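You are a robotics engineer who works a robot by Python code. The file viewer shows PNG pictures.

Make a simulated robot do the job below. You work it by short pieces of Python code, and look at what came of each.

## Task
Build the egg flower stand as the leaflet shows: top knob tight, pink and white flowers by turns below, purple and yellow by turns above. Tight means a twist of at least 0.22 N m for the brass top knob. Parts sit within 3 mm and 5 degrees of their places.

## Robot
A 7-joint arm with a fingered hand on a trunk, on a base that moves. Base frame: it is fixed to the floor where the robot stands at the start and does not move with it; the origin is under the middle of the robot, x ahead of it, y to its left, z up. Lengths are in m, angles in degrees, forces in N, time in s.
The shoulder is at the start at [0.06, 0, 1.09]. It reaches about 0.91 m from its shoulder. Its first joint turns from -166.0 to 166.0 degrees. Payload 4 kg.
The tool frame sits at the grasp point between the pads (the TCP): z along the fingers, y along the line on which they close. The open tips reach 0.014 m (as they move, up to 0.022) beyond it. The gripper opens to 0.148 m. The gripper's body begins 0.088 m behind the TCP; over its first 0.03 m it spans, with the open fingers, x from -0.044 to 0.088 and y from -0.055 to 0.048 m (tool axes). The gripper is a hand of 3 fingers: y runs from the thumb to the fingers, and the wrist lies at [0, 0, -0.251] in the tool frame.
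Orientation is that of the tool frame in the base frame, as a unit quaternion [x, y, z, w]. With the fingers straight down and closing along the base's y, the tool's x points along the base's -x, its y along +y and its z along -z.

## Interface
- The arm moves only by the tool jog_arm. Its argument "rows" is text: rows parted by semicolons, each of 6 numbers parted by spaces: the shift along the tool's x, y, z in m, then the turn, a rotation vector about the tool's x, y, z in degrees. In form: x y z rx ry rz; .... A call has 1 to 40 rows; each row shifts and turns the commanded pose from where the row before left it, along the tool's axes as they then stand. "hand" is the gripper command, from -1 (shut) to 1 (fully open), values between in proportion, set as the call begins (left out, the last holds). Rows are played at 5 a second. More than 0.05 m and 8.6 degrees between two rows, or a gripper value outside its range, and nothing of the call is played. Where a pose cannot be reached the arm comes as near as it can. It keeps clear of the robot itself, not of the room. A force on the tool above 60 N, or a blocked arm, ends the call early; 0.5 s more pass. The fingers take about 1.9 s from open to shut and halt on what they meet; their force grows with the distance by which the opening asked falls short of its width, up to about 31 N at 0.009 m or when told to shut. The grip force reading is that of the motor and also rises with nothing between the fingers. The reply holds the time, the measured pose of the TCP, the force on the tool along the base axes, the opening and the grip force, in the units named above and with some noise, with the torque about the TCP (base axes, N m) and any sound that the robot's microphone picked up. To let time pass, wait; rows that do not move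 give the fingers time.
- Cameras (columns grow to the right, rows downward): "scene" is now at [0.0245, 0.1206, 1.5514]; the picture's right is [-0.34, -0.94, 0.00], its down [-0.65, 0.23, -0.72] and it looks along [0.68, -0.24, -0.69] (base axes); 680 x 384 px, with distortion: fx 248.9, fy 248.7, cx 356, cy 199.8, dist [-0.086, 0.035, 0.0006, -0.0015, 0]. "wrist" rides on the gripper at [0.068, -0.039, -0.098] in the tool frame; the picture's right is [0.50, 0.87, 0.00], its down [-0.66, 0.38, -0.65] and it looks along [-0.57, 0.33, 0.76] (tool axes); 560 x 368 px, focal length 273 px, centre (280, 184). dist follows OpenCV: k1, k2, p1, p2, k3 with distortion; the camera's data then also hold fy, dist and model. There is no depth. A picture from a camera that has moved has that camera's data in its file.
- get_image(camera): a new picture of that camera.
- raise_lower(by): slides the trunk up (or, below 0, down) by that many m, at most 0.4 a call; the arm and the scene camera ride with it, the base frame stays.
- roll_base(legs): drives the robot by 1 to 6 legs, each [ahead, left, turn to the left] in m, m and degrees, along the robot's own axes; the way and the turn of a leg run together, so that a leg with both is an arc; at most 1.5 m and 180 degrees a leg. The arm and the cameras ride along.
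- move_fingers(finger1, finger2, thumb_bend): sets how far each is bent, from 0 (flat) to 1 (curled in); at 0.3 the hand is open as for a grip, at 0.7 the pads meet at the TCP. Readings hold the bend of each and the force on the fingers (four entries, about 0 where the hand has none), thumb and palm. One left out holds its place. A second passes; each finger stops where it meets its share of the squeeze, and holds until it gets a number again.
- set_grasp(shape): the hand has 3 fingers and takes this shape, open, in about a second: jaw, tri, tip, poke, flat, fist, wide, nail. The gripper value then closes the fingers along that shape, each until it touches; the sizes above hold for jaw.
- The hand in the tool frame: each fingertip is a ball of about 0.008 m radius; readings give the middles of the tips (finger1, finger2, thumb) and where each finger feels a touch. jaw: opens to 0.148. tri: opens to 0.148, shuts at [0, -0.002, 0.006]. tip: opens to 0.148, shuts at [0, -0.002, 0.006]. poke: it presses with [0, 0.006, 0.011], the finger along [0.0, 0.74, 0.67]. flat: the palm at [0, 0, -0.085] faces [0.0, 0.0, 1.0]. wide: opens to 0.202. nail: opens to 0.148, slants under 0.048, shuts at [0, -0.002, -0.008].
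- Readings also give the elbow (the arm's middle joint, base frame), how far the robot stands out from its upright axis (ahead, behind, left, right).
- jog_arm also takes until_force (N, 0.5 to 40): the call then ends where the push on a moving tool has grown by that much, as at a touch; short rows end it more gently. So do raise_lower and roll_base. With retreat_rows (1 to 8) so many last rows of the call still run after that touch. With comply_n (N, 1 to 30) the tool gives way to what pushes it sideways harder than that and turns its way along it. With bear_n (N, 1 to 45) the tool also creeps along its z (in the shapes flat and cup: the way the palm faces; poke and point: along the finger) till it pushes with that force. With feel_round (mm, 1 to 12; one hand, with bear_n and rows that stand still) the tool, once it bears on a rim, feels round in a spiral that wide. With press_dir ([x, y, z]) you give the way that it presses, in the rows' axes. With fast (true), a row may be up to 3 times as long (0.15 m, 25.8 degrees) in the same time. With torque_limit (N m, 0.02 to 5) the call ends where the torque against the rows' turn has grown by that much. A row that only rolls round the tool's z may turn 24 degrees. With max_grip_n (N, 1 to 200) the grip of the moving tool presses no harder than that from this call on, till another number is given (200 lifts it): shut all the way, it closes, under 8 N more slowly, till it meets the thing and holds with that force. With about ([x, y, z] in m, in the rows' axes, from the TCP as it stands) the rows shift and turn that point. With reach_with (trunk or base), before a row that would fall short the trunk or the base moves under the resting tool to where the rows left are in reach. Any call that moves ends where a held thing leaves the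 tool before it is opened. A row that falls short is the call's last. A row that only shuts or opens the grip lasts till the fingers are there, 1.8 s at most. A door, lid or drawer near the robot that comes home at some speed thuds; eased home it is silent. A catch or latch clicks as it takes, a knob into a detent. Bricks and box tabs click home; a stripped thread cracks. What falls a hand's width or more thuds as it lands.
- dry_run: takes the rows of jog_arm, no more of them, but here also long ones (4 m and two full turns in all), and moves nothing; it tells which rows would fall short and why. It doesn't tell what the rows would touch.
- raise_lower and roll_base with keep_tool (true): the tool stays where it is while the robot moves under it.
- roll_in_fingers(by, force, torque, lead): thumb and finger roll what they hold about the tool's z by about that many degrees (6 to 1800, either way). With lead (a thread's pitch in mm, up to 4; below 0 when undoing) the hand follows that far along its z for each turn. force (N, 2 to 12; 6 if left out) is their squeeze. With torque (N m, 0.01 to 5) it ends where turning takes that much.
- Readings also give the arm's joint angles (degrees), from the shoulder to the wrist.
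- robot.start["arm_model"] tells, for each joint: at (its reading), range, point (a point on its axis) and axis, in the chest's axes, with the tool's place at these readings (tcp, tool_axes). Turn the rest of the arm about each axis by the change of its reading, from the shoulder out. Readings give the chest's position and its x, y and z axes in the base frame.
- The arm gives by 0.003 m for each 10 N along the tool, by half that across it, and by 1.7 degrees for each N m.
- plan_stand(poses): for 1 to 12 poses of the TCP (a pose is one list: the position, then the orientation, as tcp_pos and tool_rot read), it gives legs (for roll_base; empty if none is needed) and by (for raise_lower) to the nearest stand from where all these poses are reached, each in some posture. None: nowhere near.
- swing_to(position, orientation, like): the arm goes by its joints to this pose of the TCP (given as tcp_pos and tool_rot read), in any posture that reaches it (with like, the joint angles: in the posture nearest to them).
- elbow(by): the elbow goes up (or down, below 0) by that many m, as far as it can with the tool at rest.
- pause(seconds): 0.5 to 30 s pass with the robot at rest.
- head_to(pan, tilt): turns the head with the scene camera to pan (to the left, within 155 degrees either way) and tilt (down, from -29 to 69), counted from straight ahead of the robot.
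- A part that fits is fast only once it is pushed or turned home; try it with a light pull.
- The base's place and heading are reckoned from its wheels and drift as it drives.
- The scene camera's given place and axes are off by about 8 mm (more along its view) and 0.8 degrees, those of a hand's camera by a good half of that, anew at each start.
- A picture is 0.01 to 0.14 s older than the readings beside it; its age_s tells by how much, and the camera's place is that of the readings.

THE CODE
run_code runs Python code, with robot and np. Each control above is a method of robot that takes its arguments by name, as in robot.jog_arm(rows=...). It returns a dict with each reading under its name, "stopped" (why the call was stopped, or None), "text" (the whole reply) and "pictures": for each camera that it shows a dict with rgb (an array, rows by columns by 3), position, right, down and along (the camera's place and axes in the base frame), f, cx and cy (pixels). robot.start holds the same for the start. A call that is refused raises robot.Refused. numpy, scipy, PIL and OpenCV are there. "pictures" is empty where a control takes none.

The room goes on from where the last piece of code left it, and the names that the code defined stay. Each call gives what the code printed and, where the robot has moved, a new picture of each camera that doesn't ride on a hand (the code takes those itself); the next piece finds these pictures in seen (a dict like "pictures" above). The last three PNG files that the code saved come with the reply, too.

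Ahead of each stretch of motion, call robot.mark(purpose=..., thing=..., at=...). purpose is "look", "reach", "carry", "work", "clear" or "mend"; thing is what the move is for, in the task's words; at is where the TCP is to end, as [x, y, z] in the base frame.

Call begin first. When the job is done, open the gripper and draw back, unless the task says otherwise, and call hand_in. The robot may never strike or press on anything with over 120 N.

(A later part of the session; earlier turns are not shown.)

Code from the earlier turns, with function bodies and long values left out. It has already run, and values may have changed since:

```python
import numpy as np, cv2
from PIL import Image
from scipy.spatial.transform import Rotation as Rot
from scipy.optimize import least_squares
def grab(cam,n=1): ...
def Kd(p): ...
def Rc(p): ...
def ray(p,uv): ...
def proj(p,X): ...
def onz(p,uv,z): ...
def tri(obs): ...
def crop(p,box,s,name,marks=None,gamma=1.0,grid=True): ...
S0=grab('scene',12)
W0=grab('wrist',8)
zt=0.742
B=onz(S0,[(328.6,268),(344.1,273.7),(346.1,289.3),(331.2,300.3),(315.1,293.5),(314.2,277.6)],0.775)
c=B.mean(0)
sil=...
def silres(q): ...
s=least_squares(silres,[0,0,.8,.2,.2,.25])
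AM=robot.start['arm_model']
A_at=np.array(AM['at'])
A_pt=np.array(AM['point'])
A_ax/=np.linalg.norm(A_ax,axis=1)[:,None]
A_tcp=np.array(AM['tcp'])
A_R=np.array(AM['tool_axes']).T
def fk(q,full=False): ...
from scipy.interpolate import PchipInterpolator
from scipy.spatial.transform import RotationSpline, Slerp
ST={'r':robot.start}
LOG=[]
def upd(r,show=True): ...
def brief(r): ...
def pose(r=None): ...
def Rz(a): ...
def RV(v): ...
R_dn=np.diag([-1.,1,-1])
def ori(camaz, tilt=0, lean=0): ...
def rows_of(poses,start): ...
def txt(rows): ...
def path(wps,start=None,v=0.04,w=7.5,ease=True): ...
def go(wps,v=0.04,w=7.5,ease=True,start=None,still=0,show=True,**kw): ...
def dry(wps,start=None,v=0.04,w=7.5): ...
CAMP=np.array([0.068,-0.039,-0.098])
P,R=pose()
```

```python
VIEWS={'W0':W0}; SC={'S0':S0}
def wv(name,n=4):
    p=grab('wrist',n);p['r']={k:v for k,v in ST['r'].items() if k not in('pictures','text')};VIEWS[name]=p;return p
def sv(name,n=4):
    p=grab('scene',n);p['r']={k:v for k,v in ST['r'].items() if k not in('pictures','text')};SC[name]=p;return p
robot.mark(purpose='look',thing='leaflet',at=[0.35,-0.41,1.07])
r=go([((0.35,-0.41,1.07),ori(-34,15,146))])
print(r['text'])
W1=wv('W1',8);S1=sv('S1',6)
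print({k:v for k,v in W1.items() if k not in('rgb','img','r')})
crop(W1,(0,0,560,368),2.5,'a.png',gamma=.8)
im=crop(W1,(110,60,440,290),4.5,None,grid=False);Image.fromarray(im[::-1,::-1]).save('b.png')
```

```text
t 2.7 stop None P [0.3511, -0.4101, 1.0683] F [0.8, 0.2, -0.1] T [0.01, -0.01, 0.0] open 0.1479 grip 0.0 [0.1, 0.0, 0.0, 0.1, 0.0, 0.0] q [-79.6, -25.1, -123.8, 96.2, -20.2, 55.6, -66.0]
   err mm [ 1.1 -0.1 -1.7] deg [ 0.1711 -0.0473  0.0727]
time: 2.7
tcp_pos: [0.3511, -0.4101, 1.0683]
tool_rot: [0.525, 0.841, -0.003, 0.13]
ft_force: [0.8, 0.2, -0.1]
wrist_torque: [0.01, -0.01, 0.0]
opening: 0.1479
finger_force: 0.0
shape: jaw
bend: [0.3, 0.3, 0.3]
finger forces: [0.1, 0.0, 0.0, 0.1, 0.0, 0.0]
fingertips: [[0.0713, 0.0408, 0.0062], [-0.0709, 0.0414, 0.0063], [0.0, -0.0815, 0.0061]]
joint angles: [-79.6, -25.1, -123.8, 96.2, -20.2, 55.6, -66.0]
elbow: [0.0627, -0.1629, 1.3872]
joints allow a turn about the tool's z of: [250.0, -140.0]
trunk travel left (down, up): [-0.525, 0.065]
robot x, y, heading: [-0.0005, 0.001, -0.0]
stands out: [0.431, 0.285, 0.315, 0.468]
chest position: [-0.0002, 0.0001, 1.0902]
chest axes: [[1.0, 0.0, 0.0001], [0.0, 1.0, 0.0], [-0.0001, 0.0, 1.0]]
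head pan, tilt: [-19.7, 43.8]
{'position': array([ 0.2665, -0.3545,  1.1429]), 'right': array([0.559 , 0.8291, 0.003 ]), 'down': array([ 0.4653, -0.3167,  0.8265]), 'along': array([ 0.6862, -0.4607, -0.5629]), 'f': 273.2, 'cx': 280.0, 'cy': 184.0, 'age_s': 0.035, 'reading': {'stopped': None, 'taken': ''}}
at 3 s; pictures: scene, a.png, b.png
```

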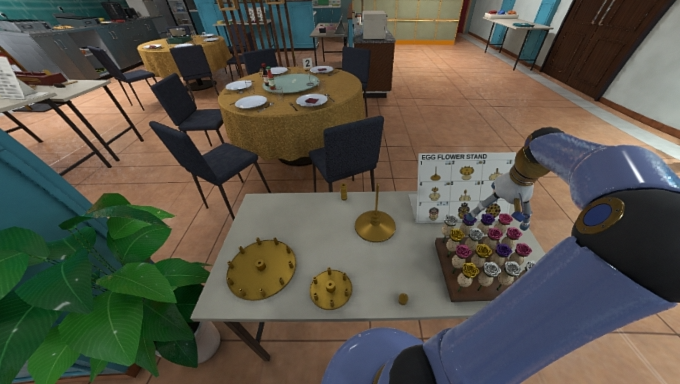

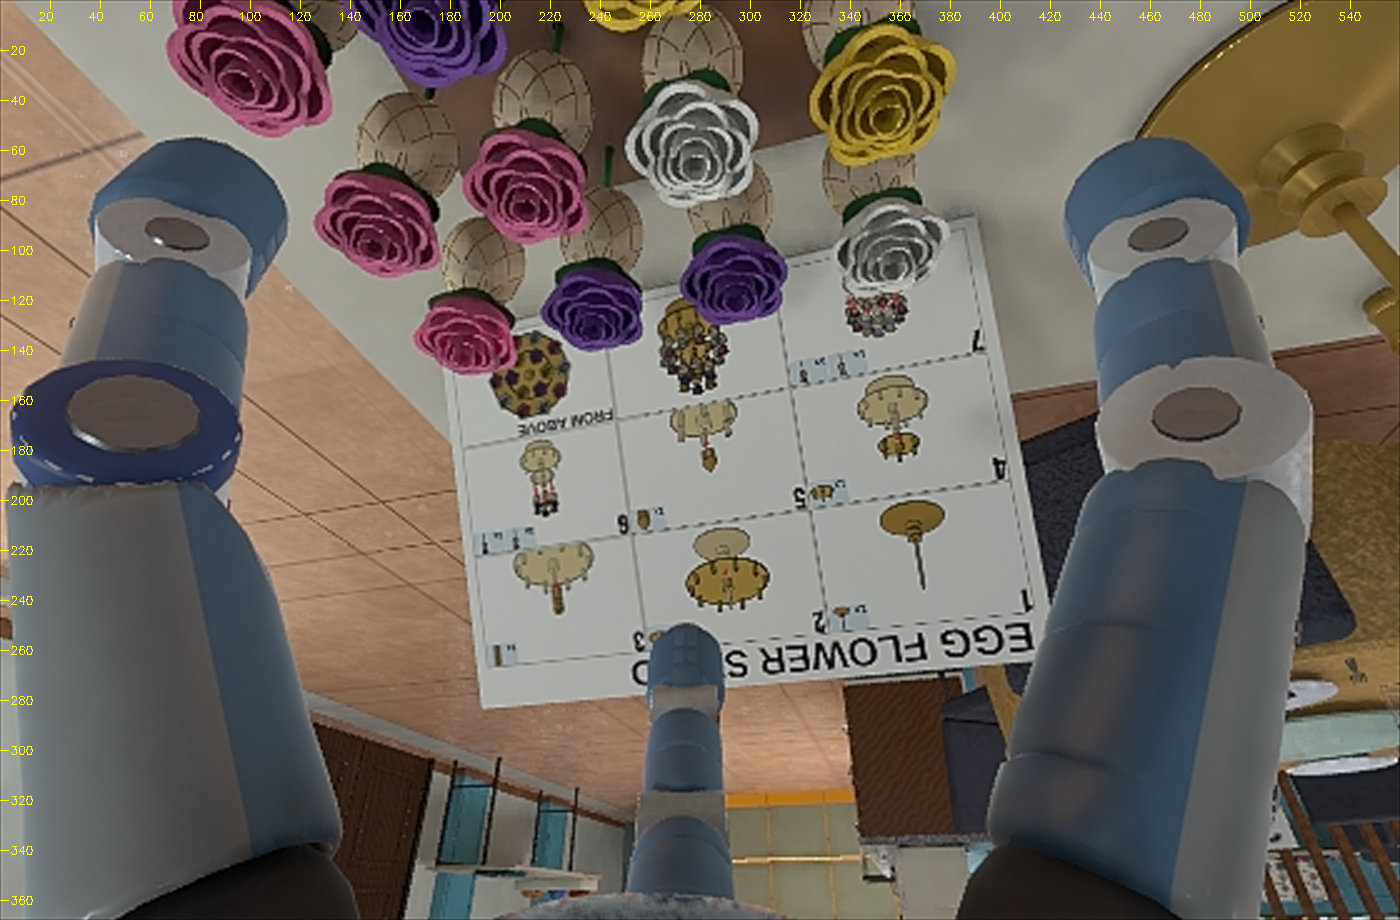

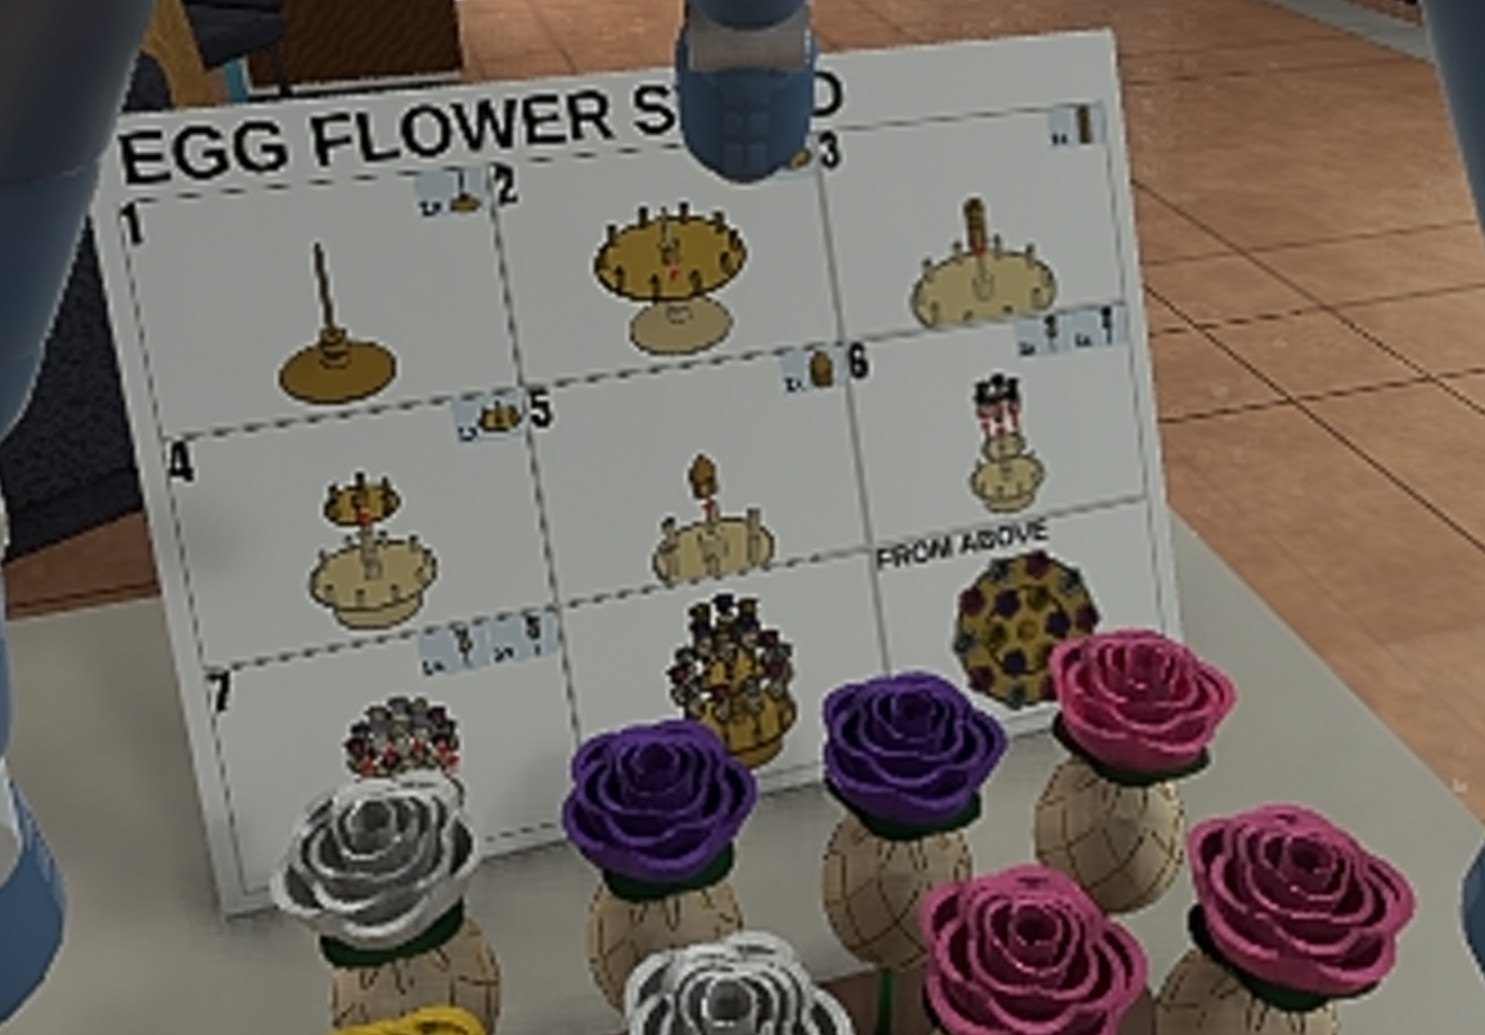

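```python
src=np.float32([[390,85],[173.5,129],[193,283.3],[423,264]])
for n,a,b in [('leaf bl',(415.5,222.5),(390,85.5)),('leaf tr',(515.6,151.6),(193,283.3))]: print(n,tri([(S0,a),(W1,b)]))
bl=tri([(S0,(415.5,222.5)),(W1,(390,85.5))])[0];tr=tri([(S0,(515.6,151.6)),(W1,(193,283.3))])[0]
ex=np.array([-0.317,-0.948,0]);w=(tr-bl)@ex;ey=tr-bl-w*ex;h=np.linalg.norm(ey);ey/=h;print(w,h,ey,'top left',bl+h*ey)
def rect(p,x0,x1,y0,y1,s):
    xs,ys=np.meshgrid(np.arange(x0,x1,1/s),np.arange(y1,y0,-1/s))
    uv=proj(p,(bl+xs[...,None]*ex+ys[...,None]*ey).reshape(-1,3)).reshape(*xs.shape,2).astype(np.float32)
    return (255*(np.clip(cv2.remap(p['img'],uv[...,0],uv[...,1],cv2.INTER_CUBIC),0,255)/255)**.6).astype(np.uint8)
Image.fromarray(rect(W1,0.15,0.42,0,0.11,5500)).save('a.png')
crop(W1,(110,0,400,160),5,'b.png',gamma=.8)
crop(S1,(455,125,565,245),9,'c.png',gamma=.8)
```

```text
leaf bl (array([ 0.6034, -0.3591,  0.7447]), [array([-0.1, -1.3]), array([-0.5, -3.5])])
leaf tr (array([ 0.6015, -0.7756,  1.0131]), [array([-1.1,  0.1]), array([-2.2,  0.8])])
0.3954034728319225 0.29838339694900784 [ 0.4138 -0.1395  0.8996] top left [ 0.7269 -0.4008  1.0131]
at 3 s; pictures: a.png, b.png, c.png
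```

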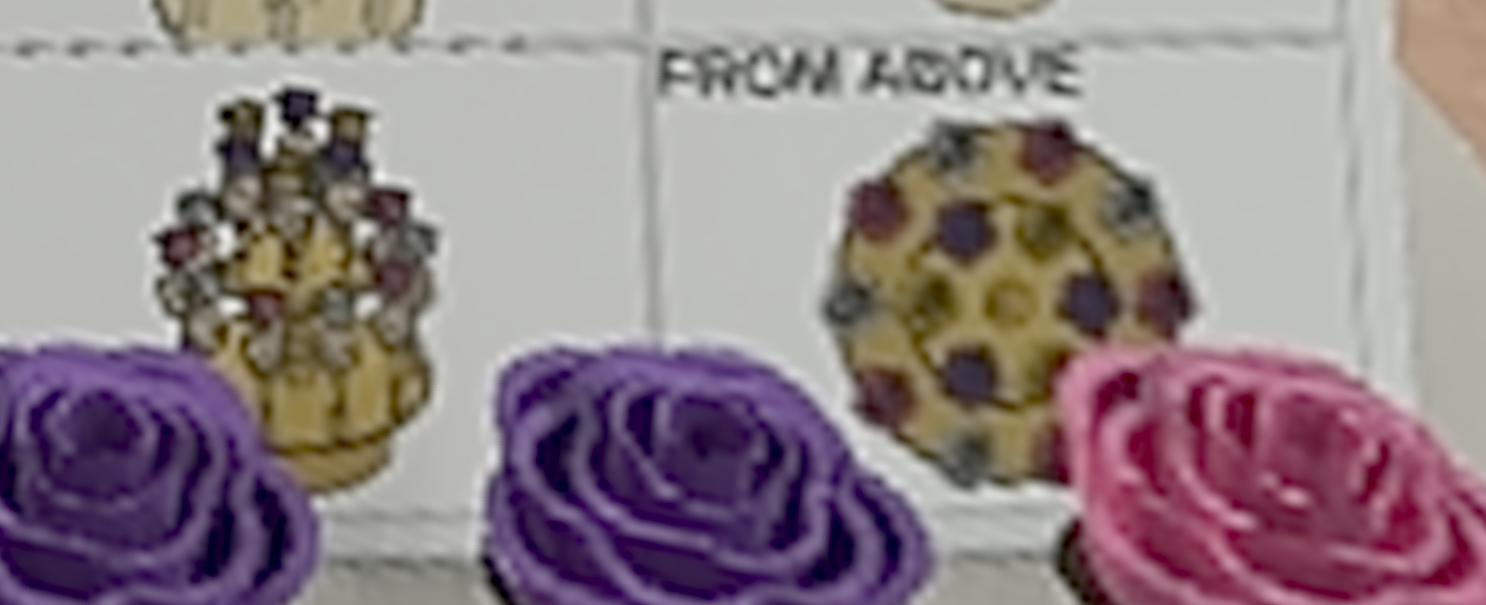

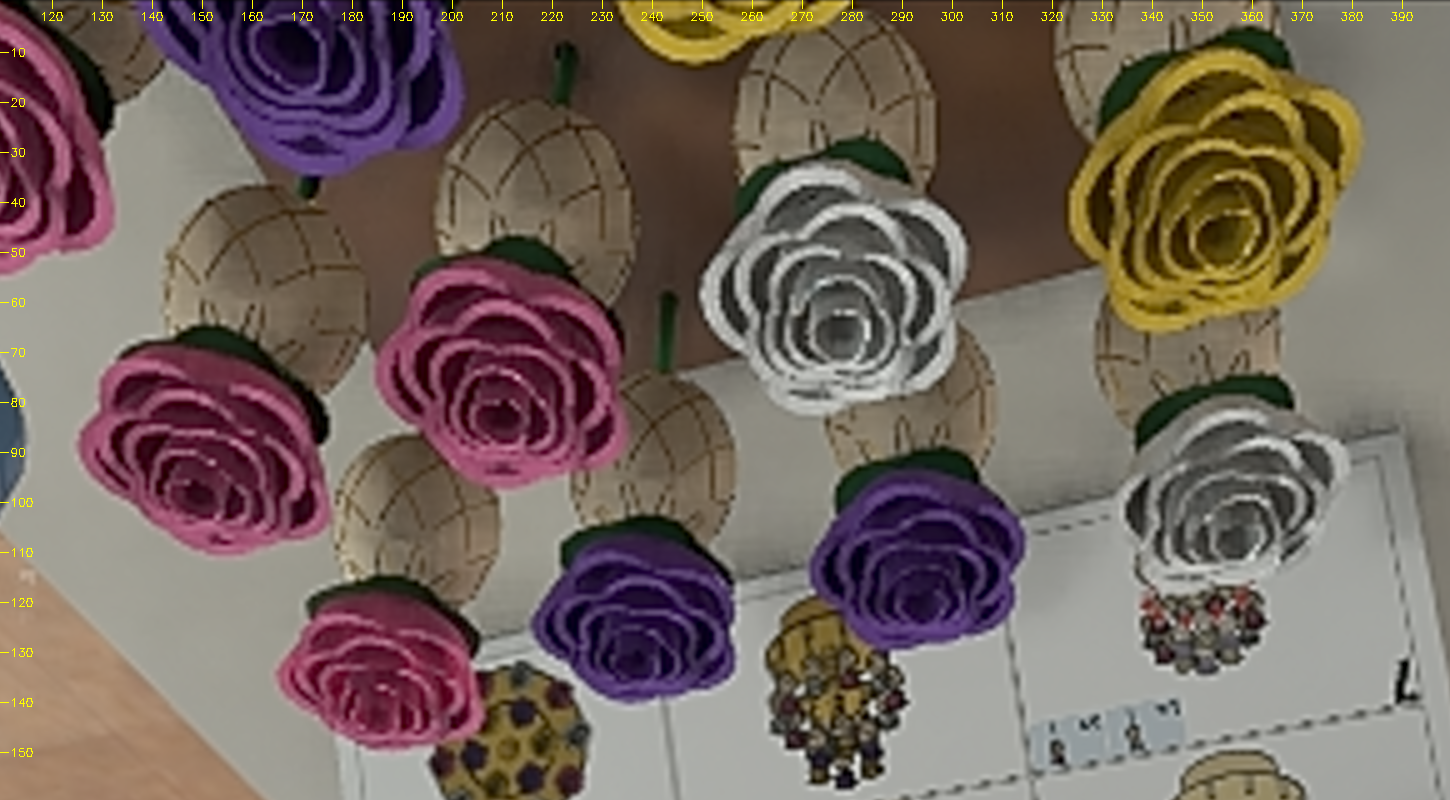

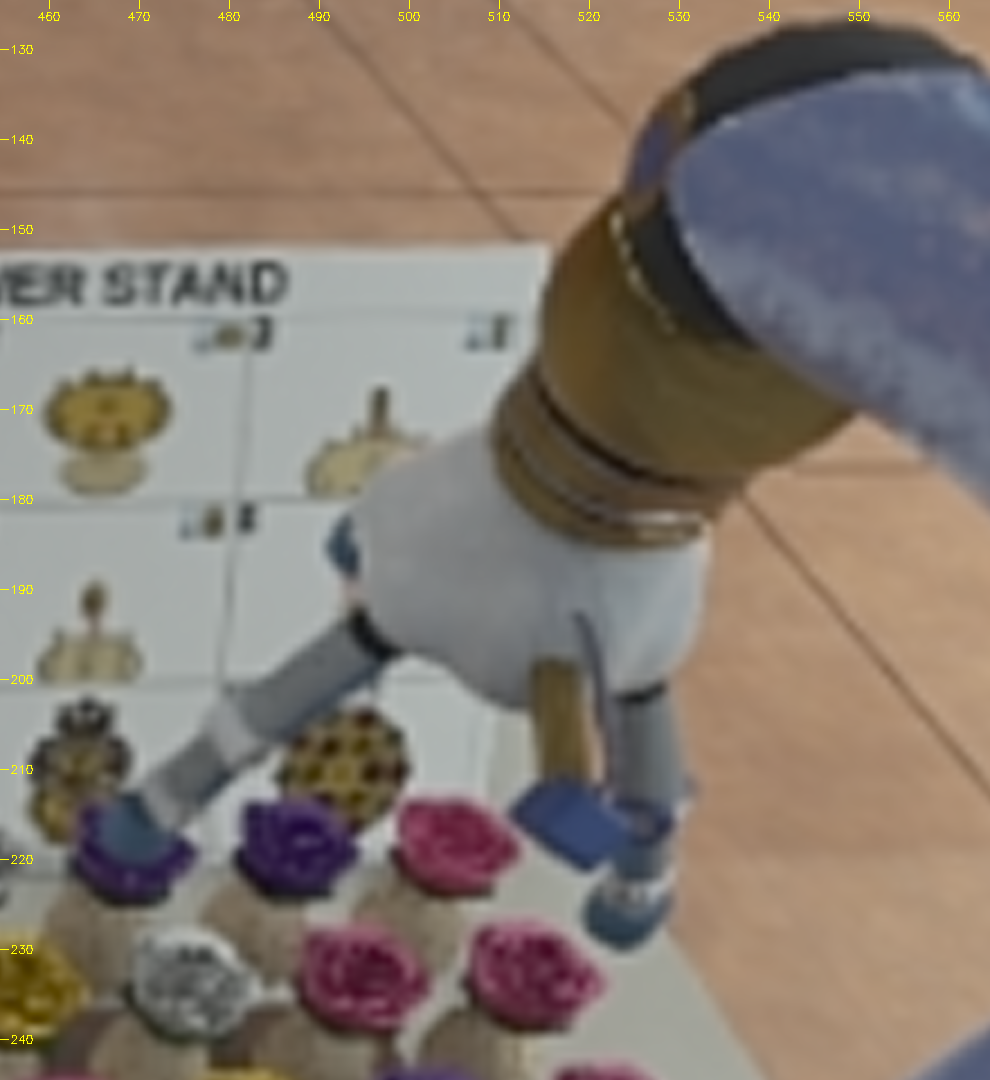

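```python
robot.mark(purpose='reach',thing='large tier',at=[0.60,0.287,0.77])
r=go([((0.505,-0.19,1.05),ori(-28,15,160))])
W2=wv('W2',8);S2=sv('S2',6)
crop(W2,(0,0,560,368),2.5,'a.png',gamma=.8)
```

```text
t 5.0 stop None P [0.5057, -0.1898, 1.0501] F [-0.2, 0.5, 0.1] T [0.0, 0.0, 0.01] open 0.1479 grip 0.0 [0.1, 0.0, 0.0, 0.1, 0.1, 0.0] q [-110.1, -22.0, -122.2, 103.9, -25.7, 51.1, -34.4]
   err mm [0.7 0.2 0.1] deg [-0.3389  0.179  -0.0918]
at 5 s; pictures: scene, a.png
```

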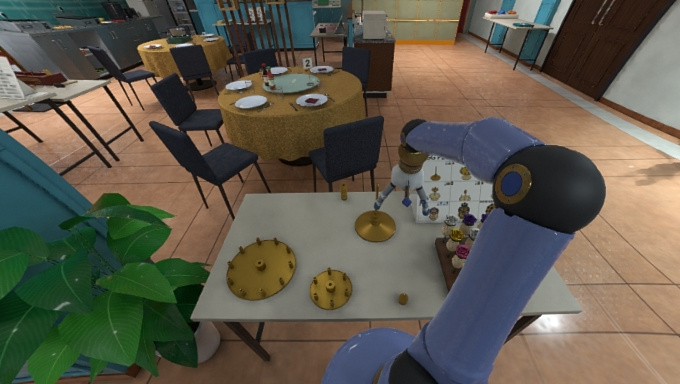

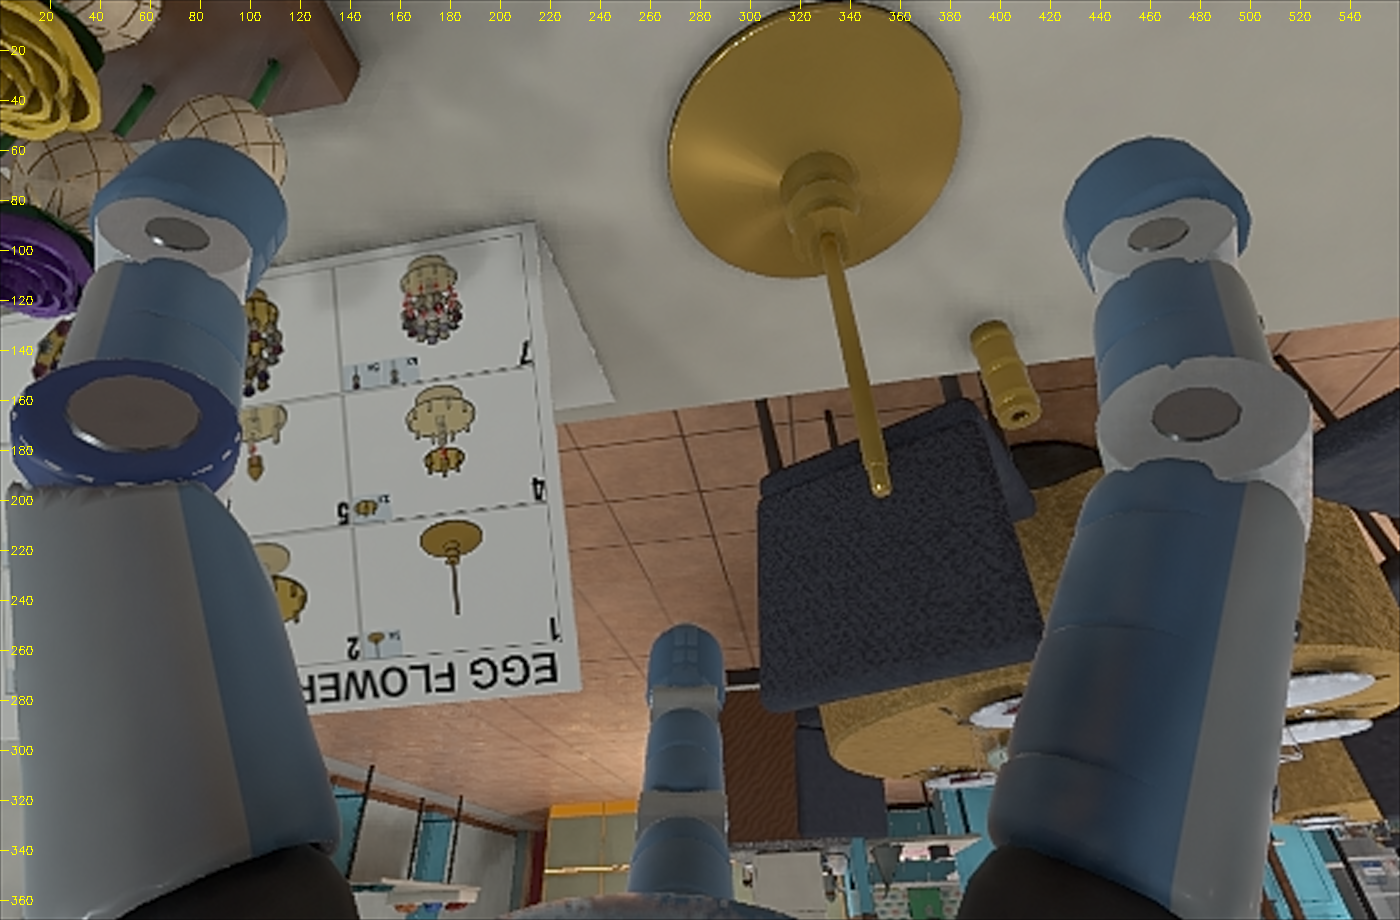

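```python
al=np.array([-0.5666,0.3272,0.7562]);al/=np.linalg.norm(al);ri=np.array([0.5,np.sqrt(3)/2,0]);ri-=al*(ri@al);ri/=np.linalg.norm(ri)
CAMR=np.array([ri,np.cross(al,ri),al])
def camat(P,R): return dict(position=np.array(P)+R@CAMP,right=R@CAMR[0],down=R@CAMR[1],along=R@CAMR[2],f=273.2,cx=280.,cy=184.)
def tcp_of(p):
    R=Rc(p).T@CAMR; return p['position']-R@CAMP,R
for k,p in VIEWS.items():
    r=p.get('r',robot.start);P,R=tcp_of(p);Pm,Rm=pose(r);Pf,Rf=fk(r['joint angles'])
    print(k,(Pm-P)*1000,np.degrees(Rot.from_matrix(R.T@Rm).as_rotvec()),(Pf+r['chest position']-P)*1000,np.degrees(Rot.from_matrix(R.T@Rf).as_rotvec()))
pts=np.array([(0.643,-0.186,0.975),(0.643,-0.186,0.82),(0.85,-0.116,0.83)])
for P,az in [((0.56,-0.03,1.02),-52),((0.575,-0.03,1.02),-48)]:
    print(proj(camat(P,ori(az,18,175)),pts))
r=go([((0.575,-0.03,1.02),ori(-48,18,175))])
W3=wv('W3',8);S3=sv('S3',6)
crop(W3,(0,0,560,368),2.5,'a.png',gamma=.8)
```

```text
W0 [-0.6004 -0.001   1.3994] [ 0.0384 -0.0215 -0.0546] [-0.238  -0.0763  0.4923] [ 0.09   -0.0324 -0.0304]
W1 [ 0.9282  0.83   -0.0099] [-0.048  -0.0496 -0.0638] [1.0366 0.2022 0.5326] [-0.0235 -0.1982  0.0201]
W2 [0.0323 1.0888 1.9342] [ 0.0115  0.1013 -0.0904] [-0.9057  1.5823  1.2284] [-0.0189  0.1121 -0.058 ]
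[[237.4675 250.6128]
 [222.1998 146.5972]
 [352.3518 163.5007]]
[[213.8624 246.7487]
 [205.3934 138.7292]
 [338.274  164.4467]]
t 6.9 stop None P [0.5742, -0.0289, 1.0205] F [0.2, -0.3, 0.1] T [-0.04, -0.01, 0.03] open 0.1479 grip 0.0 [0.0, 0.1, 0.0, 0.0, 0.0, 0.0] q [-134.2, -28.2, -124.6, 102.6, -35.2, 46.8, 11.9]
   err mm [-0.8  1.1  0.5] deg [ 0.3296 -0.0305  0.1348]
at 7 s; pictures: scene, a.png
```

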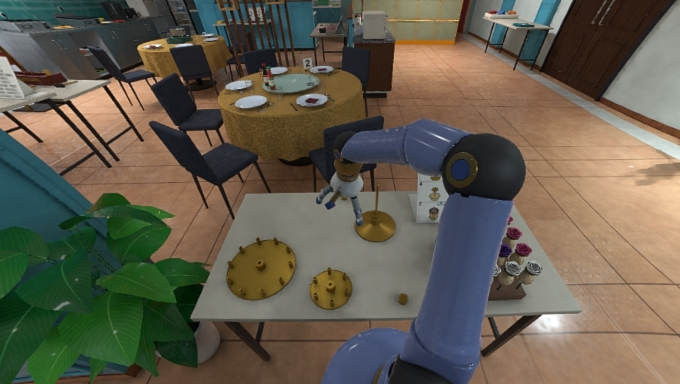

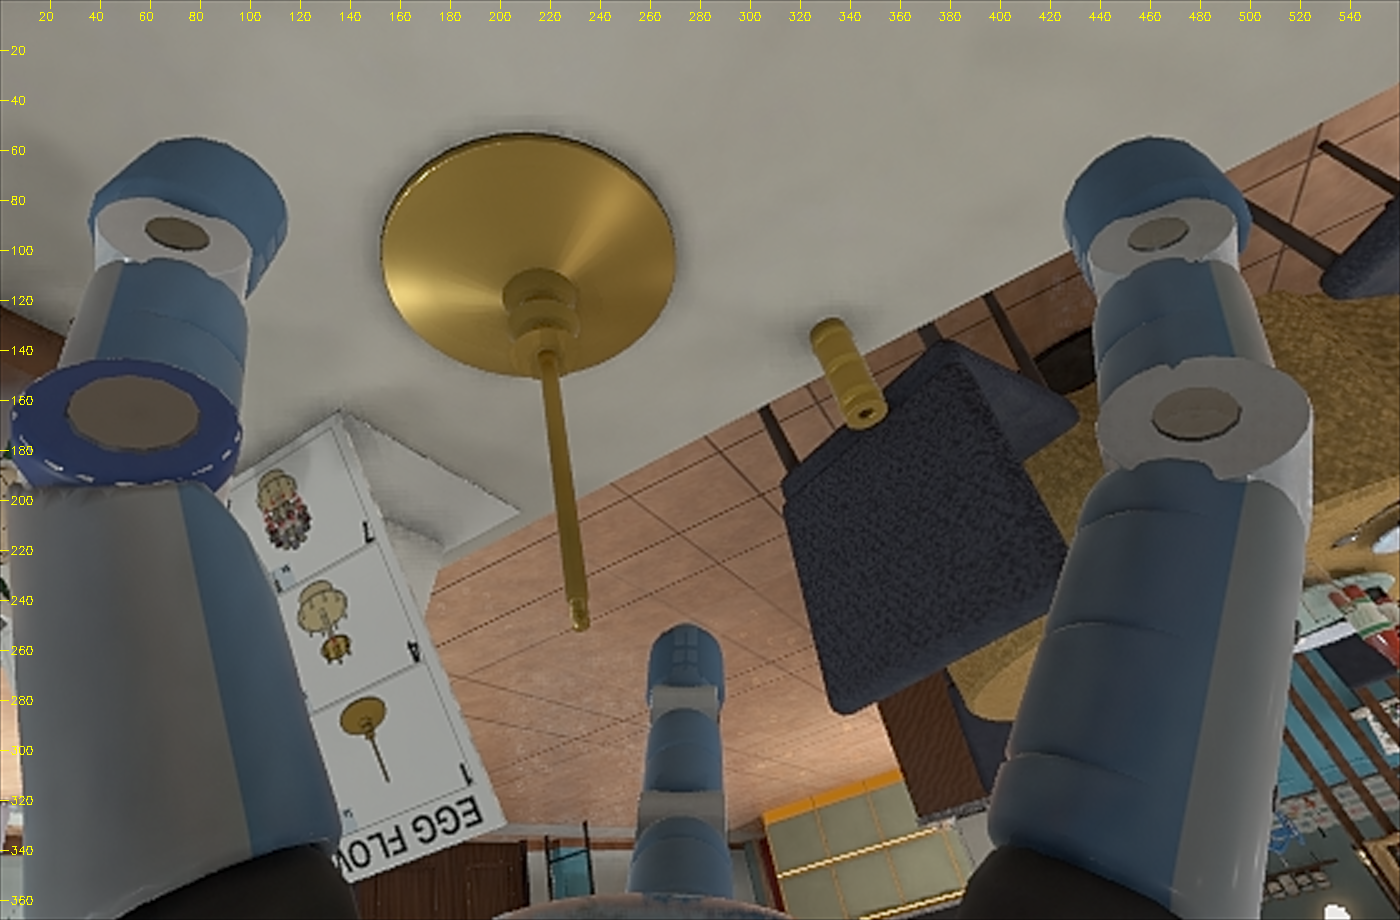

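```python
def tiles(items,name,half=10,s=12,cols=6,gamma=.8):
    ts=[]
    for lab,p,uv in items:
        x,y=int(round(uv[0])),int(round(uv[1]))
        o=crop(p,(x-half,y-half,x+half+1,y+half+1),s,None,marks=[uv],gamma=gamma,grid=False)
        for k in range(-half,half+1):
            X=int((k+half+.5)*s)
            L=7 if (x+k)%5==0 else 3; cv2.line(o,(X,0),(X,L),(255,255,0),1)
            if (x+k)%5==0: cv2.putText(o,str(x+k),(X-11,18),0,.36,(255,255,0),1)
            L=7 if (y+k)%5==0 else 3; cv2.line(o,(0,X),(L,X),(255,255,0),1)
            if (y+k)%5==0: cv2.putText(o,str(y+k),(8,X+4),0,.36,(255,255,0),1)
        cv2.putText(o,lab,(35,o.shape[0]-6),0,.42,(0,255,255),1);o[-1]=0;o[:,-1]=0
        ts.append(o)
    while len(ts)%cols: ts.append(np.zeros_like(ts[0]))
    Image.fromarray(np.vstack([np.hstack(ts[i:i+cols]) for i in range(0,len(ts),cols)])).save(name)
OBS={ 'sleeve':{'S0':(343.2,184.7),'W0':(204.5,336),'W2':(407.7,166.5),'W3':(346.5,165.2)},
'leaf_bl':{'S0':(415.5,222.5),'W1':(390,85.5),'W2':(214.5,88.5),'W3':(135.5,164)},
'leaf_tl':{'S0':(418,153),'W2':(232,276),'W3':(202.5,330)},
'leaf_tr':{'S0':(515.6,151.6),'W1':(193,283.3)},
'flap':{'S0':(408,193.8),'W2':(245.5,160),'W3':(208,204.3)},
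'rodtip':{'S0':(377.6,183.6),'W2':(352.8,196.5),'W3':(232.8,250.5)},
'g47':{'W1':(317.3,155.3),'W2':(136.8,158)},
'g14':{'W1':(324.5,205),'W2':(141.5,211.5)},
'bighub':{'S0':(259.0,262.3),'W0':(368,314)},
'smallhub':{'S0':(329.6,283.9),'W0':(344.3,266.1)},
'h30':{'S0':(458,290.5),'W0':(211.8,141.3)},
'h31':{'S0':(478,289.5),'W0':(174.3,110)},
'h33':{'S0':(516.3,288),'W0':(75.3,28.5)},
'h00':{'S0':(443.2,241.3),'W2':(109.3,25)},
'boardfl':{'S0':(436,237.6),'W2':(138.7,40)},
'boardnl':{'S0':(451,299.5),'W0':(233.3,142)},
}
ALL=lambda k: VIEWS[k] if k in VIEWS else SC[k]
it=[(n+' '+k,ALL(k),uv) for n,o in OBS.items() for k,uv in o.items()]
tiles(it[:24],'a.png');tiles(it[24:],'b.png')
for n,o in OBS.items(): print(n,tri([(ALL(k),uv) for k,uv in o.items()]))
```

```text
sleeve (array([ 0.8635, -0.1143,  0.826 ]), [array([-0.8, -2.2]), array([ 0.8, -0.7]), array([ 0.7, -3.2]), array([-3.9,  0.3])])
leaf_bl (array([ 0.6139, -0.362 ,  0.7373]), [array([-1. , -2.1]), array([-1.4, -1. ]), array([-2. , -3.5]), array([-0.6, -0.7])])
leaf_tl (array([ 0.7483, -0.4001,  1.0018]), [array([-1.2, -1.8]), array([-0.7, -2.4]), array([-3.6, -0.8])])
leaf_tr (array([ 0.6015, -0.7756,  1.0131]), [array([-1.1,  0.1]), array([-2.2,  0.8])])
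flap (array([ 0.7955, -0.424 ,  0.7326]), [array([-0.8, -2. ]), array([-1.6, -2.7]), array([-1.2, -1.1])])
rodtip (array([ 0.6578, -0.1857,  0.9749]), [array([-1. , -2.7]), array([-0.4, -5.7]), array([-5.3, -1.6])])
g47 (array([ 0.6157, -0.5083,  0.827 ]), [array([0. , 0.8]), array([-0.1, -0.8])])
g14 (array([ 0.6608, -0.5242,  0.9018]), [array([0. , 0.4]), array([ 0. , -0.5])])
bighub (array([0.6046, 0.2864, 0.7731]), [array([ 0.4, -1.7]), array([ 1.5, -1.4])])
smallhub (array([0.439 , 0.0658, 0.774 ]), [array([ 0.3, -2. ]), array([ 2.1, -1.9])])
h30 (array([ 0.2641, -0.3233,  0.7856]), [array([ 0.1, -2.1]), array([ 3.5, -2.8])])
h31 (array([ 0.2403, -0.3845,  0.7911]), [array([ 0.1, -1.8]), array([ 3.5, -2.5])])
h33 (array([ 0.1935, -0.4993,  0.8044]), [array([ 0.3, -1.5]), array([ 4.5, -2.2])])
h00 (array([ 0.4749, -0.4202,  0.7357]), [array([ 0.3, -0.3]), array([ 0.7, -1. ])])
boardfl (array([ 0.5108, -0.4131,  0.7201]), [array([ 0.4, -0.3]), array([ 0.9, -1.1])])
boardnl (array([ 0.2536, -0.2924,  0.7729]), [array([ 0.1, -3.3]), array([ 5.2, -4.4])])
at 7 s; pictures: a.png, b.png
```

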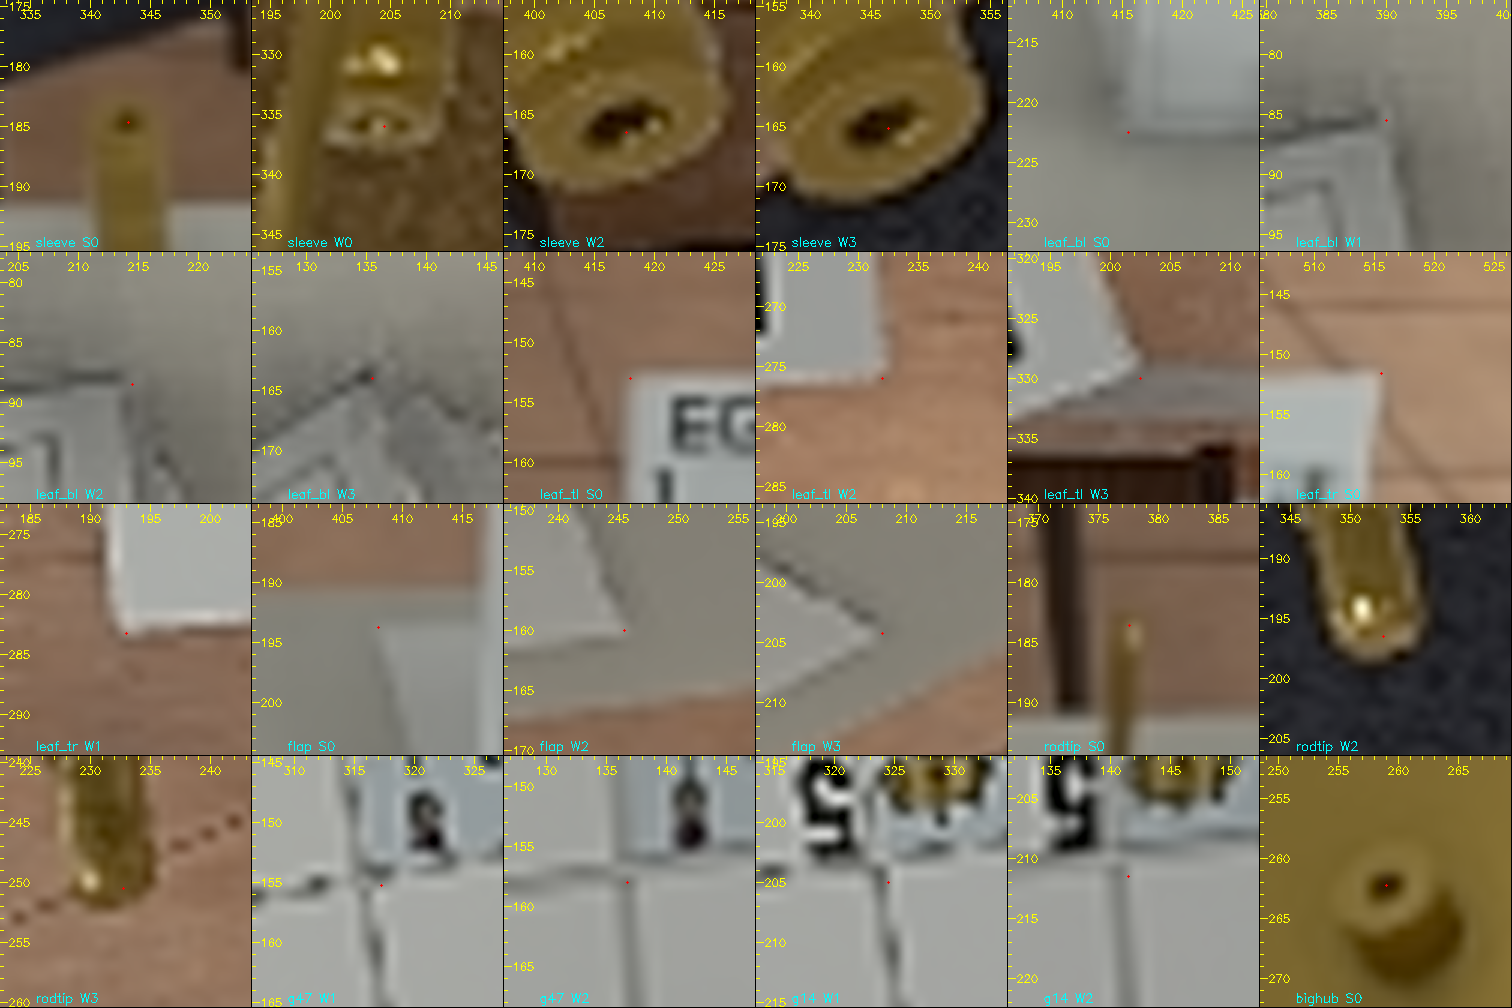

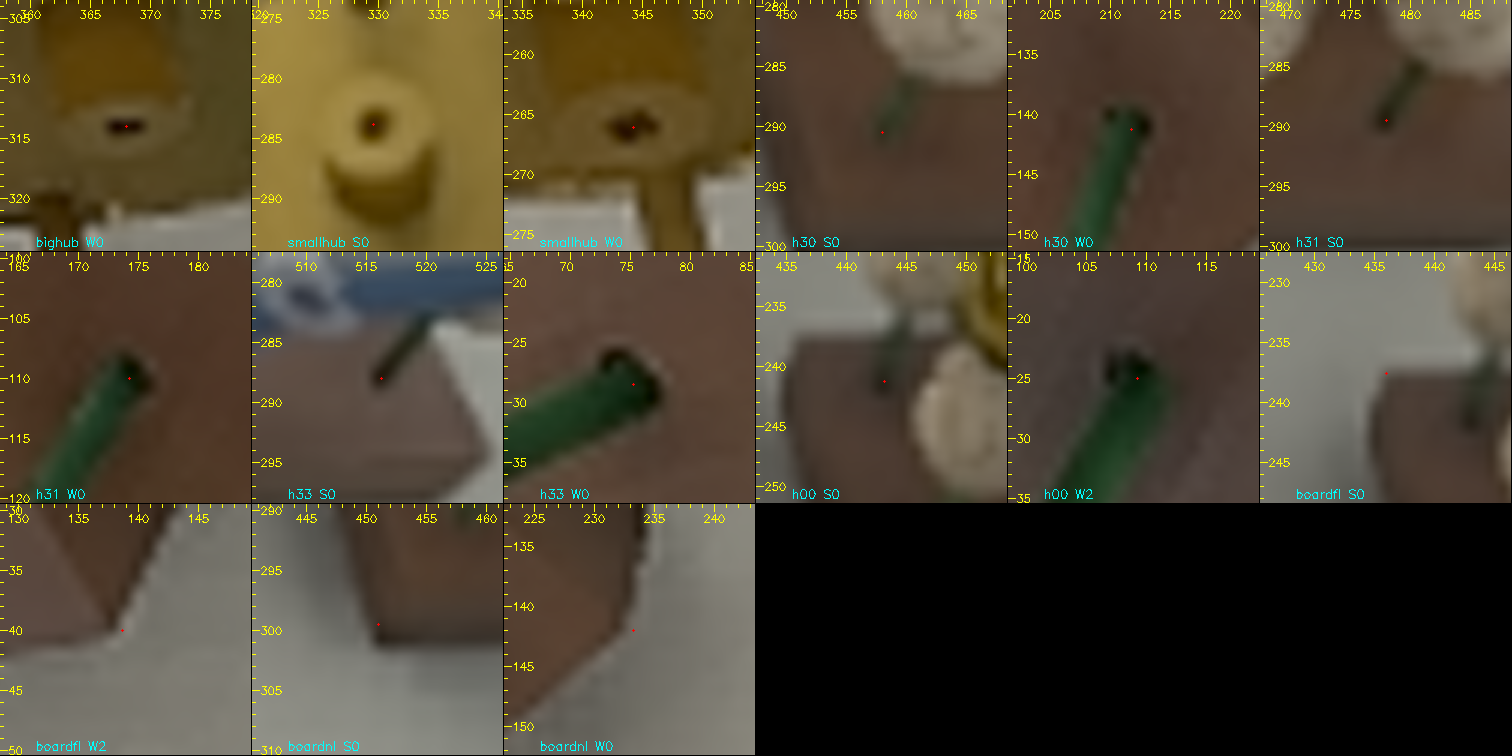

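```python
OBS={ 'sleeve':{'S0':(343.1,184.7),'W0':(204.0,336),'W2':(407.2,165.8),'W3':(346.1,165.0)},
'leaf_bl':{'W1':(389.4,85.6),'W2':(213.7,88.4),'W3':(135.0,164.1)},
'leaf_tl':{'S0':(417.7,152.6),'W2':(232.4,276.1),'W3':(202.4,329.5)},
'leaf_tr':{'S0':(515.6,151.6),'W1':(192.4,283.3)},
'flap':{'S0':(408,193.6),'W2':(245.5,160),'W3':(208,204.3)},
'rodtip':{'S0':(377.5,184.0),'W2':(352.0,194.6),'W3':(231.6,248.3)},
'g47':{'W1':(315.9,154.5),'W2':(136.5,157.3)},
'g14':{'W1':(323.6,203.6),'W2':(140.6,210.4)},
'bighub':{'S0':(259.0,262.3),'W0':(367.8,314)},
'smallhub':{'S0':(329.6,283.9),'W0':(344.2,266.1)},
'h30':{'S0':(458.5,290.3),'W0':(211.4,141.0)},
'h31':{'S0':(477.9,289.5),'W0':(174.0,109.7)},
'h33':{'S0':(516.2,288),'W0':(74.7,28.1)},
'h00':{'S0':(443.2,241.3),'W2':(109.0,25)},
'boardfl':{'S0':(436,237.4),'W2':(138.2,40.4)},
}
# rose centres
ROSE={'r00':{'S0':(450.8,218.8),'W1':(356.5,107.5)},'r01':{'S0':(469.2,217.7),'W1':(294,120.5)},'r02':{'S0':(487.6,217.3),'W1':(236.7,132)},'r03':{'S0':(505.8,216.8),'W1':(185.5,141.5)},
'r10':{'S0':(457.3,233),'W1':(354.5,47),'W0':(130.5,252)},'r11':{'S0':(476.2,233),'W1':(277.5,66)},'r12':{'S0':(495.2,232.3),'W1':(210,83)},'r13':{'S0':(514.3,231.8),'W1':(149.5,98.5)},
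'r20':{'S0':(463.2,249.8),'W0':(157,231)},'r21':{'S0':(483.6,249.2),'W0':(105,205)},'r30':{'S0':(470.5,268.8),'W0':(190,208)},'r31':{'S0':(491.8,267.8),'W0':(135,175.5)}}
CAL={'W':np.zeros(6),'S':np.zeros(6)};DV={}
def cal(p,m=None,d=None):
    if m is None: m=CAL['S' if 'dist' in p else 'W']
    R=Rc(p);q={k:v for k,v in p.items()}
    pos=p['position']+m[:3]@R;R=Rot.from_rotvec(m[3:]).as_matrix().T@R
    if d is not None:
        dR=Rot.from_rotvec(d[3:]).as_matrix();pos=pos+d[:3];R=R@dR.T
    q.update(position=pos,right=R[0],down=R[1],along=R[2]);return q
def C(k): return cal(ALL(k),d=DV.get(k))
def ba(obs,sig,extra=None,x_extra=np.zeros(0),sp=0.0005,sr=0.0015):
    names=list(obs);vk=sorted({k for o in obs.values() for k in o if k[0]=='W'}|set(getattr(extra,'views',[])))
    X0=np.array([tri([(C(k),uv) for k,uv in obs[n].items()])[0] for n in names])
    byv={}
    for i,n in enumerate(names):
        for k,uv in obs[n].items(): byv.setdefault(k,[]).append((i,uv[0],uv[1],sig(n,k)))
    byv={k:np.array(v) for k,v in byv.items()}
    nv=len(vk)
    def un(x):
        cams={k:cal(VIEWS[k],x[:6],x[12+6*i:18+6*i]) for i,k in enumerate(vk)}
        cams['S0']=cal(S0,x[6:12]);return cams,x[12+6*nv:12+6*nv+3*len(names)].reshape(-1,3),x[12+6*nv+3*len(names):]
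    def f(x):
        cams,X,e=un(x);out=[]
        for k,a in byv.items(): out.append(((proj(cams[k],X[a[:,0].astype(int)])-a[:,1:3])/a[:,3:4]).ravel())
        out+=[x[:3]/.004,x[3:6]/.008,x[6:9]/.008,x[9:12]/.014,x[12:12+6*nv]/np.tile([sp]*3+[sr]*3,nv)]
        if extra: out.append(extra(cams,dict(zip(names,X)),e))
        return np.concatenate(out)
    x0=np.r_[CAL['W'],CAL['S'],np.zeros(6*nv),X0.ravel(),x_extra]
    s=least_squares(f,x0,loss='soft_l1',f_scale=2,x_scale=1e-3)
    CAL['W']=s.x[:6];CAL['S']=s.x[6:12]
    for i,k in enumerate(vk): DV[k]=s.x[12+6*i:18+6*i]
    cams,X,e=un(s.x);sd=np.sqrt(np.diag(np.linalg.pinv(s.jac.T@s.jac)))
    print('cost',s.cost,len(s.fun),'\nW',s.x[:3]*1e3,np.degrees(s.x[3:6]),'sd',sd[:3]*1e3,np.degrees(sd[3:6]),'\nS',s.x[6:9]*1e3,np.degrees(s.x[9:12]),'sd',sd[6:9]*1e3,np.degrees(sd[9:12]))
    for k in vk: print(k,DV[k][:3]*1e3,np.degrees(DV[k][3:]))
    return dict(zip(names,X)),e,dict(zip(names,sd[12+6*nv:12+6*nv+3*len(names)].reshape(-1,3))),sd[len(sd)-len(e):]
ob={**OBS,**ROSE}
PT,_,SD,_=ba(ob,lambda n,k:0.8 if n in ROSE else 0.35)
for n in ob: print(n,PT[n],SD[n]*1e3,[np.round(proj(C(k),PT[n])-uv,1) for k,uv in ob[n].items()])
```

```text
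cost 19.179066533178027 158 
W [ 0.7528 -4.5562 -1.7523] [0.1818 0.2686 0.1532] sd [1.9144 3.4067 3.0157] [0.2242 0.2073 0.1473] 
S [  0.0589 -15.532   -4.7628] [-0.3111 -0.6011  0.2547] sd [4.5854 5.304  3.7145] [0.2859 0.2508 0.1876]
W0 [ 0.1052 -0.0534 -0.0408] [-0.02    0.0237 -0.0026]
W1 [-0.0645 -0.1024  0.0134] [-0.0306 -0.0604 -0.0345]
W2 [-0.309   0.3465 -0.1405] [0.0457 0.0378 0.028 ]
W3 [ 0.246  -0.1685  0.1237] [-0.0223 -0.0016  0.0131]
sleeve [ 0.8829 -0.1098  0.8123] [3.406  2.2702 5.7203] [array([-0.1, -0.2]), array([ 0.2, -0.2]), array([0. , 0.2]), array([-0.1, -0. ])]
leaf_bl [ 0.6145 -0.356   0.7354] [1.8348 2.0029 5.2639] [array([-0. ,  0.3]), array([ 0. , -0.5]), array([0.1, 0.2])]
leaf_tl [ 0.7591 -0.403   0.9966] [2.5406 2.7236 4.8163] [array([0.5, 0.4]), array([0.2, 0.3]), array([-0. , -0.2])]
leaf_tr [ 0.6337 -0.8099  0.9943] [5.6269 7.7625 5.6061] [array([0., 0.]), array([ 0., -0.])]
flap [ 0.7983 -0.4168  0.7312] [3.1332 3.4087 6.285 ] [array([ 0.1, -0. ]), array([0.1, 0.1]), array([-0. , -0.1])]
rodtip [ 0.6651 -0.184   0.9689] [1.8339 1.9071 4.664 ] [array([ 0.3, -0.1]), array([ 0. , -0.3]), array([0.1, 0.2])]
g47 [ 0.6143 -0.5062  0.8188] [2.0445 2.2575 5.0541] [array([0. , 0.3]), array([-0. , -0.3])]
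g14 [ 0.6572 -0.5203  0.8952] [2.1064 2.3322 4.8777] [array([-0., -0.]), array([0., 0.])]
bighub [0.6225 0.3042 0.7607] [4.4814 3.8197 7.0154] [array([-0. ,  0.2]), array([-0.1,  0.1])]
smallhub [0.451  0.0758 0.7624] [2.8273 2.773  5.9344] [array([-0.,  0.]), array([-0.,  0.])]
h30 [ 0.2731 -0.3266  0.7703] [1.9442 1.7816 5.5631] [array([-0.,  0.]), array([-0.,  0.])]
h31 [ 0.251  -0.3906  0.7699] [2.0018 1.702  5.822 ] [array([-0. ,  0.2]), array([-0.1,  0.1])]
h33 [ 0.2067 -0.5184  0.7719] [2.3464 2.6511 7.0117] [array([-0. ,  0.1]), array([-0.,  0.])]
h00 [ 0.4658 -0.3887  0.7711] [1.9243 3.8074 7.0365] [array([-0.4,  0.4]), array([-0.1,  0.1])]
boardfl [ 0.4961 -0.3771  0.7661] [2.2618 3.7081 7.1515] [array([-0.1,  0.1]), array([-0.,  0.])]
r00 [ 0.4748 -0.3915  0.9047] [4.6104 2.2331 6.7007] [array([ 0. , -1.6]), array([-0.1, -0.3])]
r01 [ 0.4548 -0.4585  0.902 ] [5.8426 4.0865 8.446 ] [array([ 0. , -0.9]), array([-0. , -0.2])]
r02 [ 0.435  -0.5287  0.8971] [ 8.978   9.9304 13.4601] [array([ 0. , -0.8]), array([-0. , -0.2])]
r03 [ 0.4111 -0.5942  0.8969] [25.0767 41.9746 41.7218] [array([ 0. , -0.3]), array([-0. , -0.1])]
r10 [ 0.4106 -0.3686  0.9027] [2.5622 1.6963 5.2213] [array([-1.4, -0.4]), array([-0.1, -0.4]), array([-0.5,  0.2])]
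r11 [ 0.3883 -0.4363  0.9011] [4.3037 3.5672 8.8635] [array([-0.3, -0.8]), array([-0.1, -0.2])]
r12 [ 0.3698 -0.5087  0.8917] [ 6.166   9.1826 14.3057] [array([-0.2, -0.2]), array([-0.1, -0. ])]
r13 [ 0.3489 -0.5843  0.8845] [ 8.4897 21.821  24.2264] [array([ 0.5, -0. ]), array([ 0.2, -0. ])]
r20 [ 0.3419 -0.3472  0.9055] [3.3428 1.7586 5.3211] [array([ 0., -0.]), array([ 0., -0.])]
r21 [ 0.3194 -0.4098  0.9092] [3.5109 1.826  5.4511] [array([ 0.2, -0.4]), array([ 0.1, -0.1])]
r30 [ 0.2759 -0.3243  0.9096] [2.8889 1.7676 5.3132] [array([ 0.1, -0.3]), array([ 0.1, -0.1])]
r31 [ 0.256  -0.3886  0.9107] [3.1301 1.7301 5.5644] [array([ 0.3, -0.8]), array([ 0.2, -0.1])]
at 7 s; pictures: none, as the robot has not moved
```

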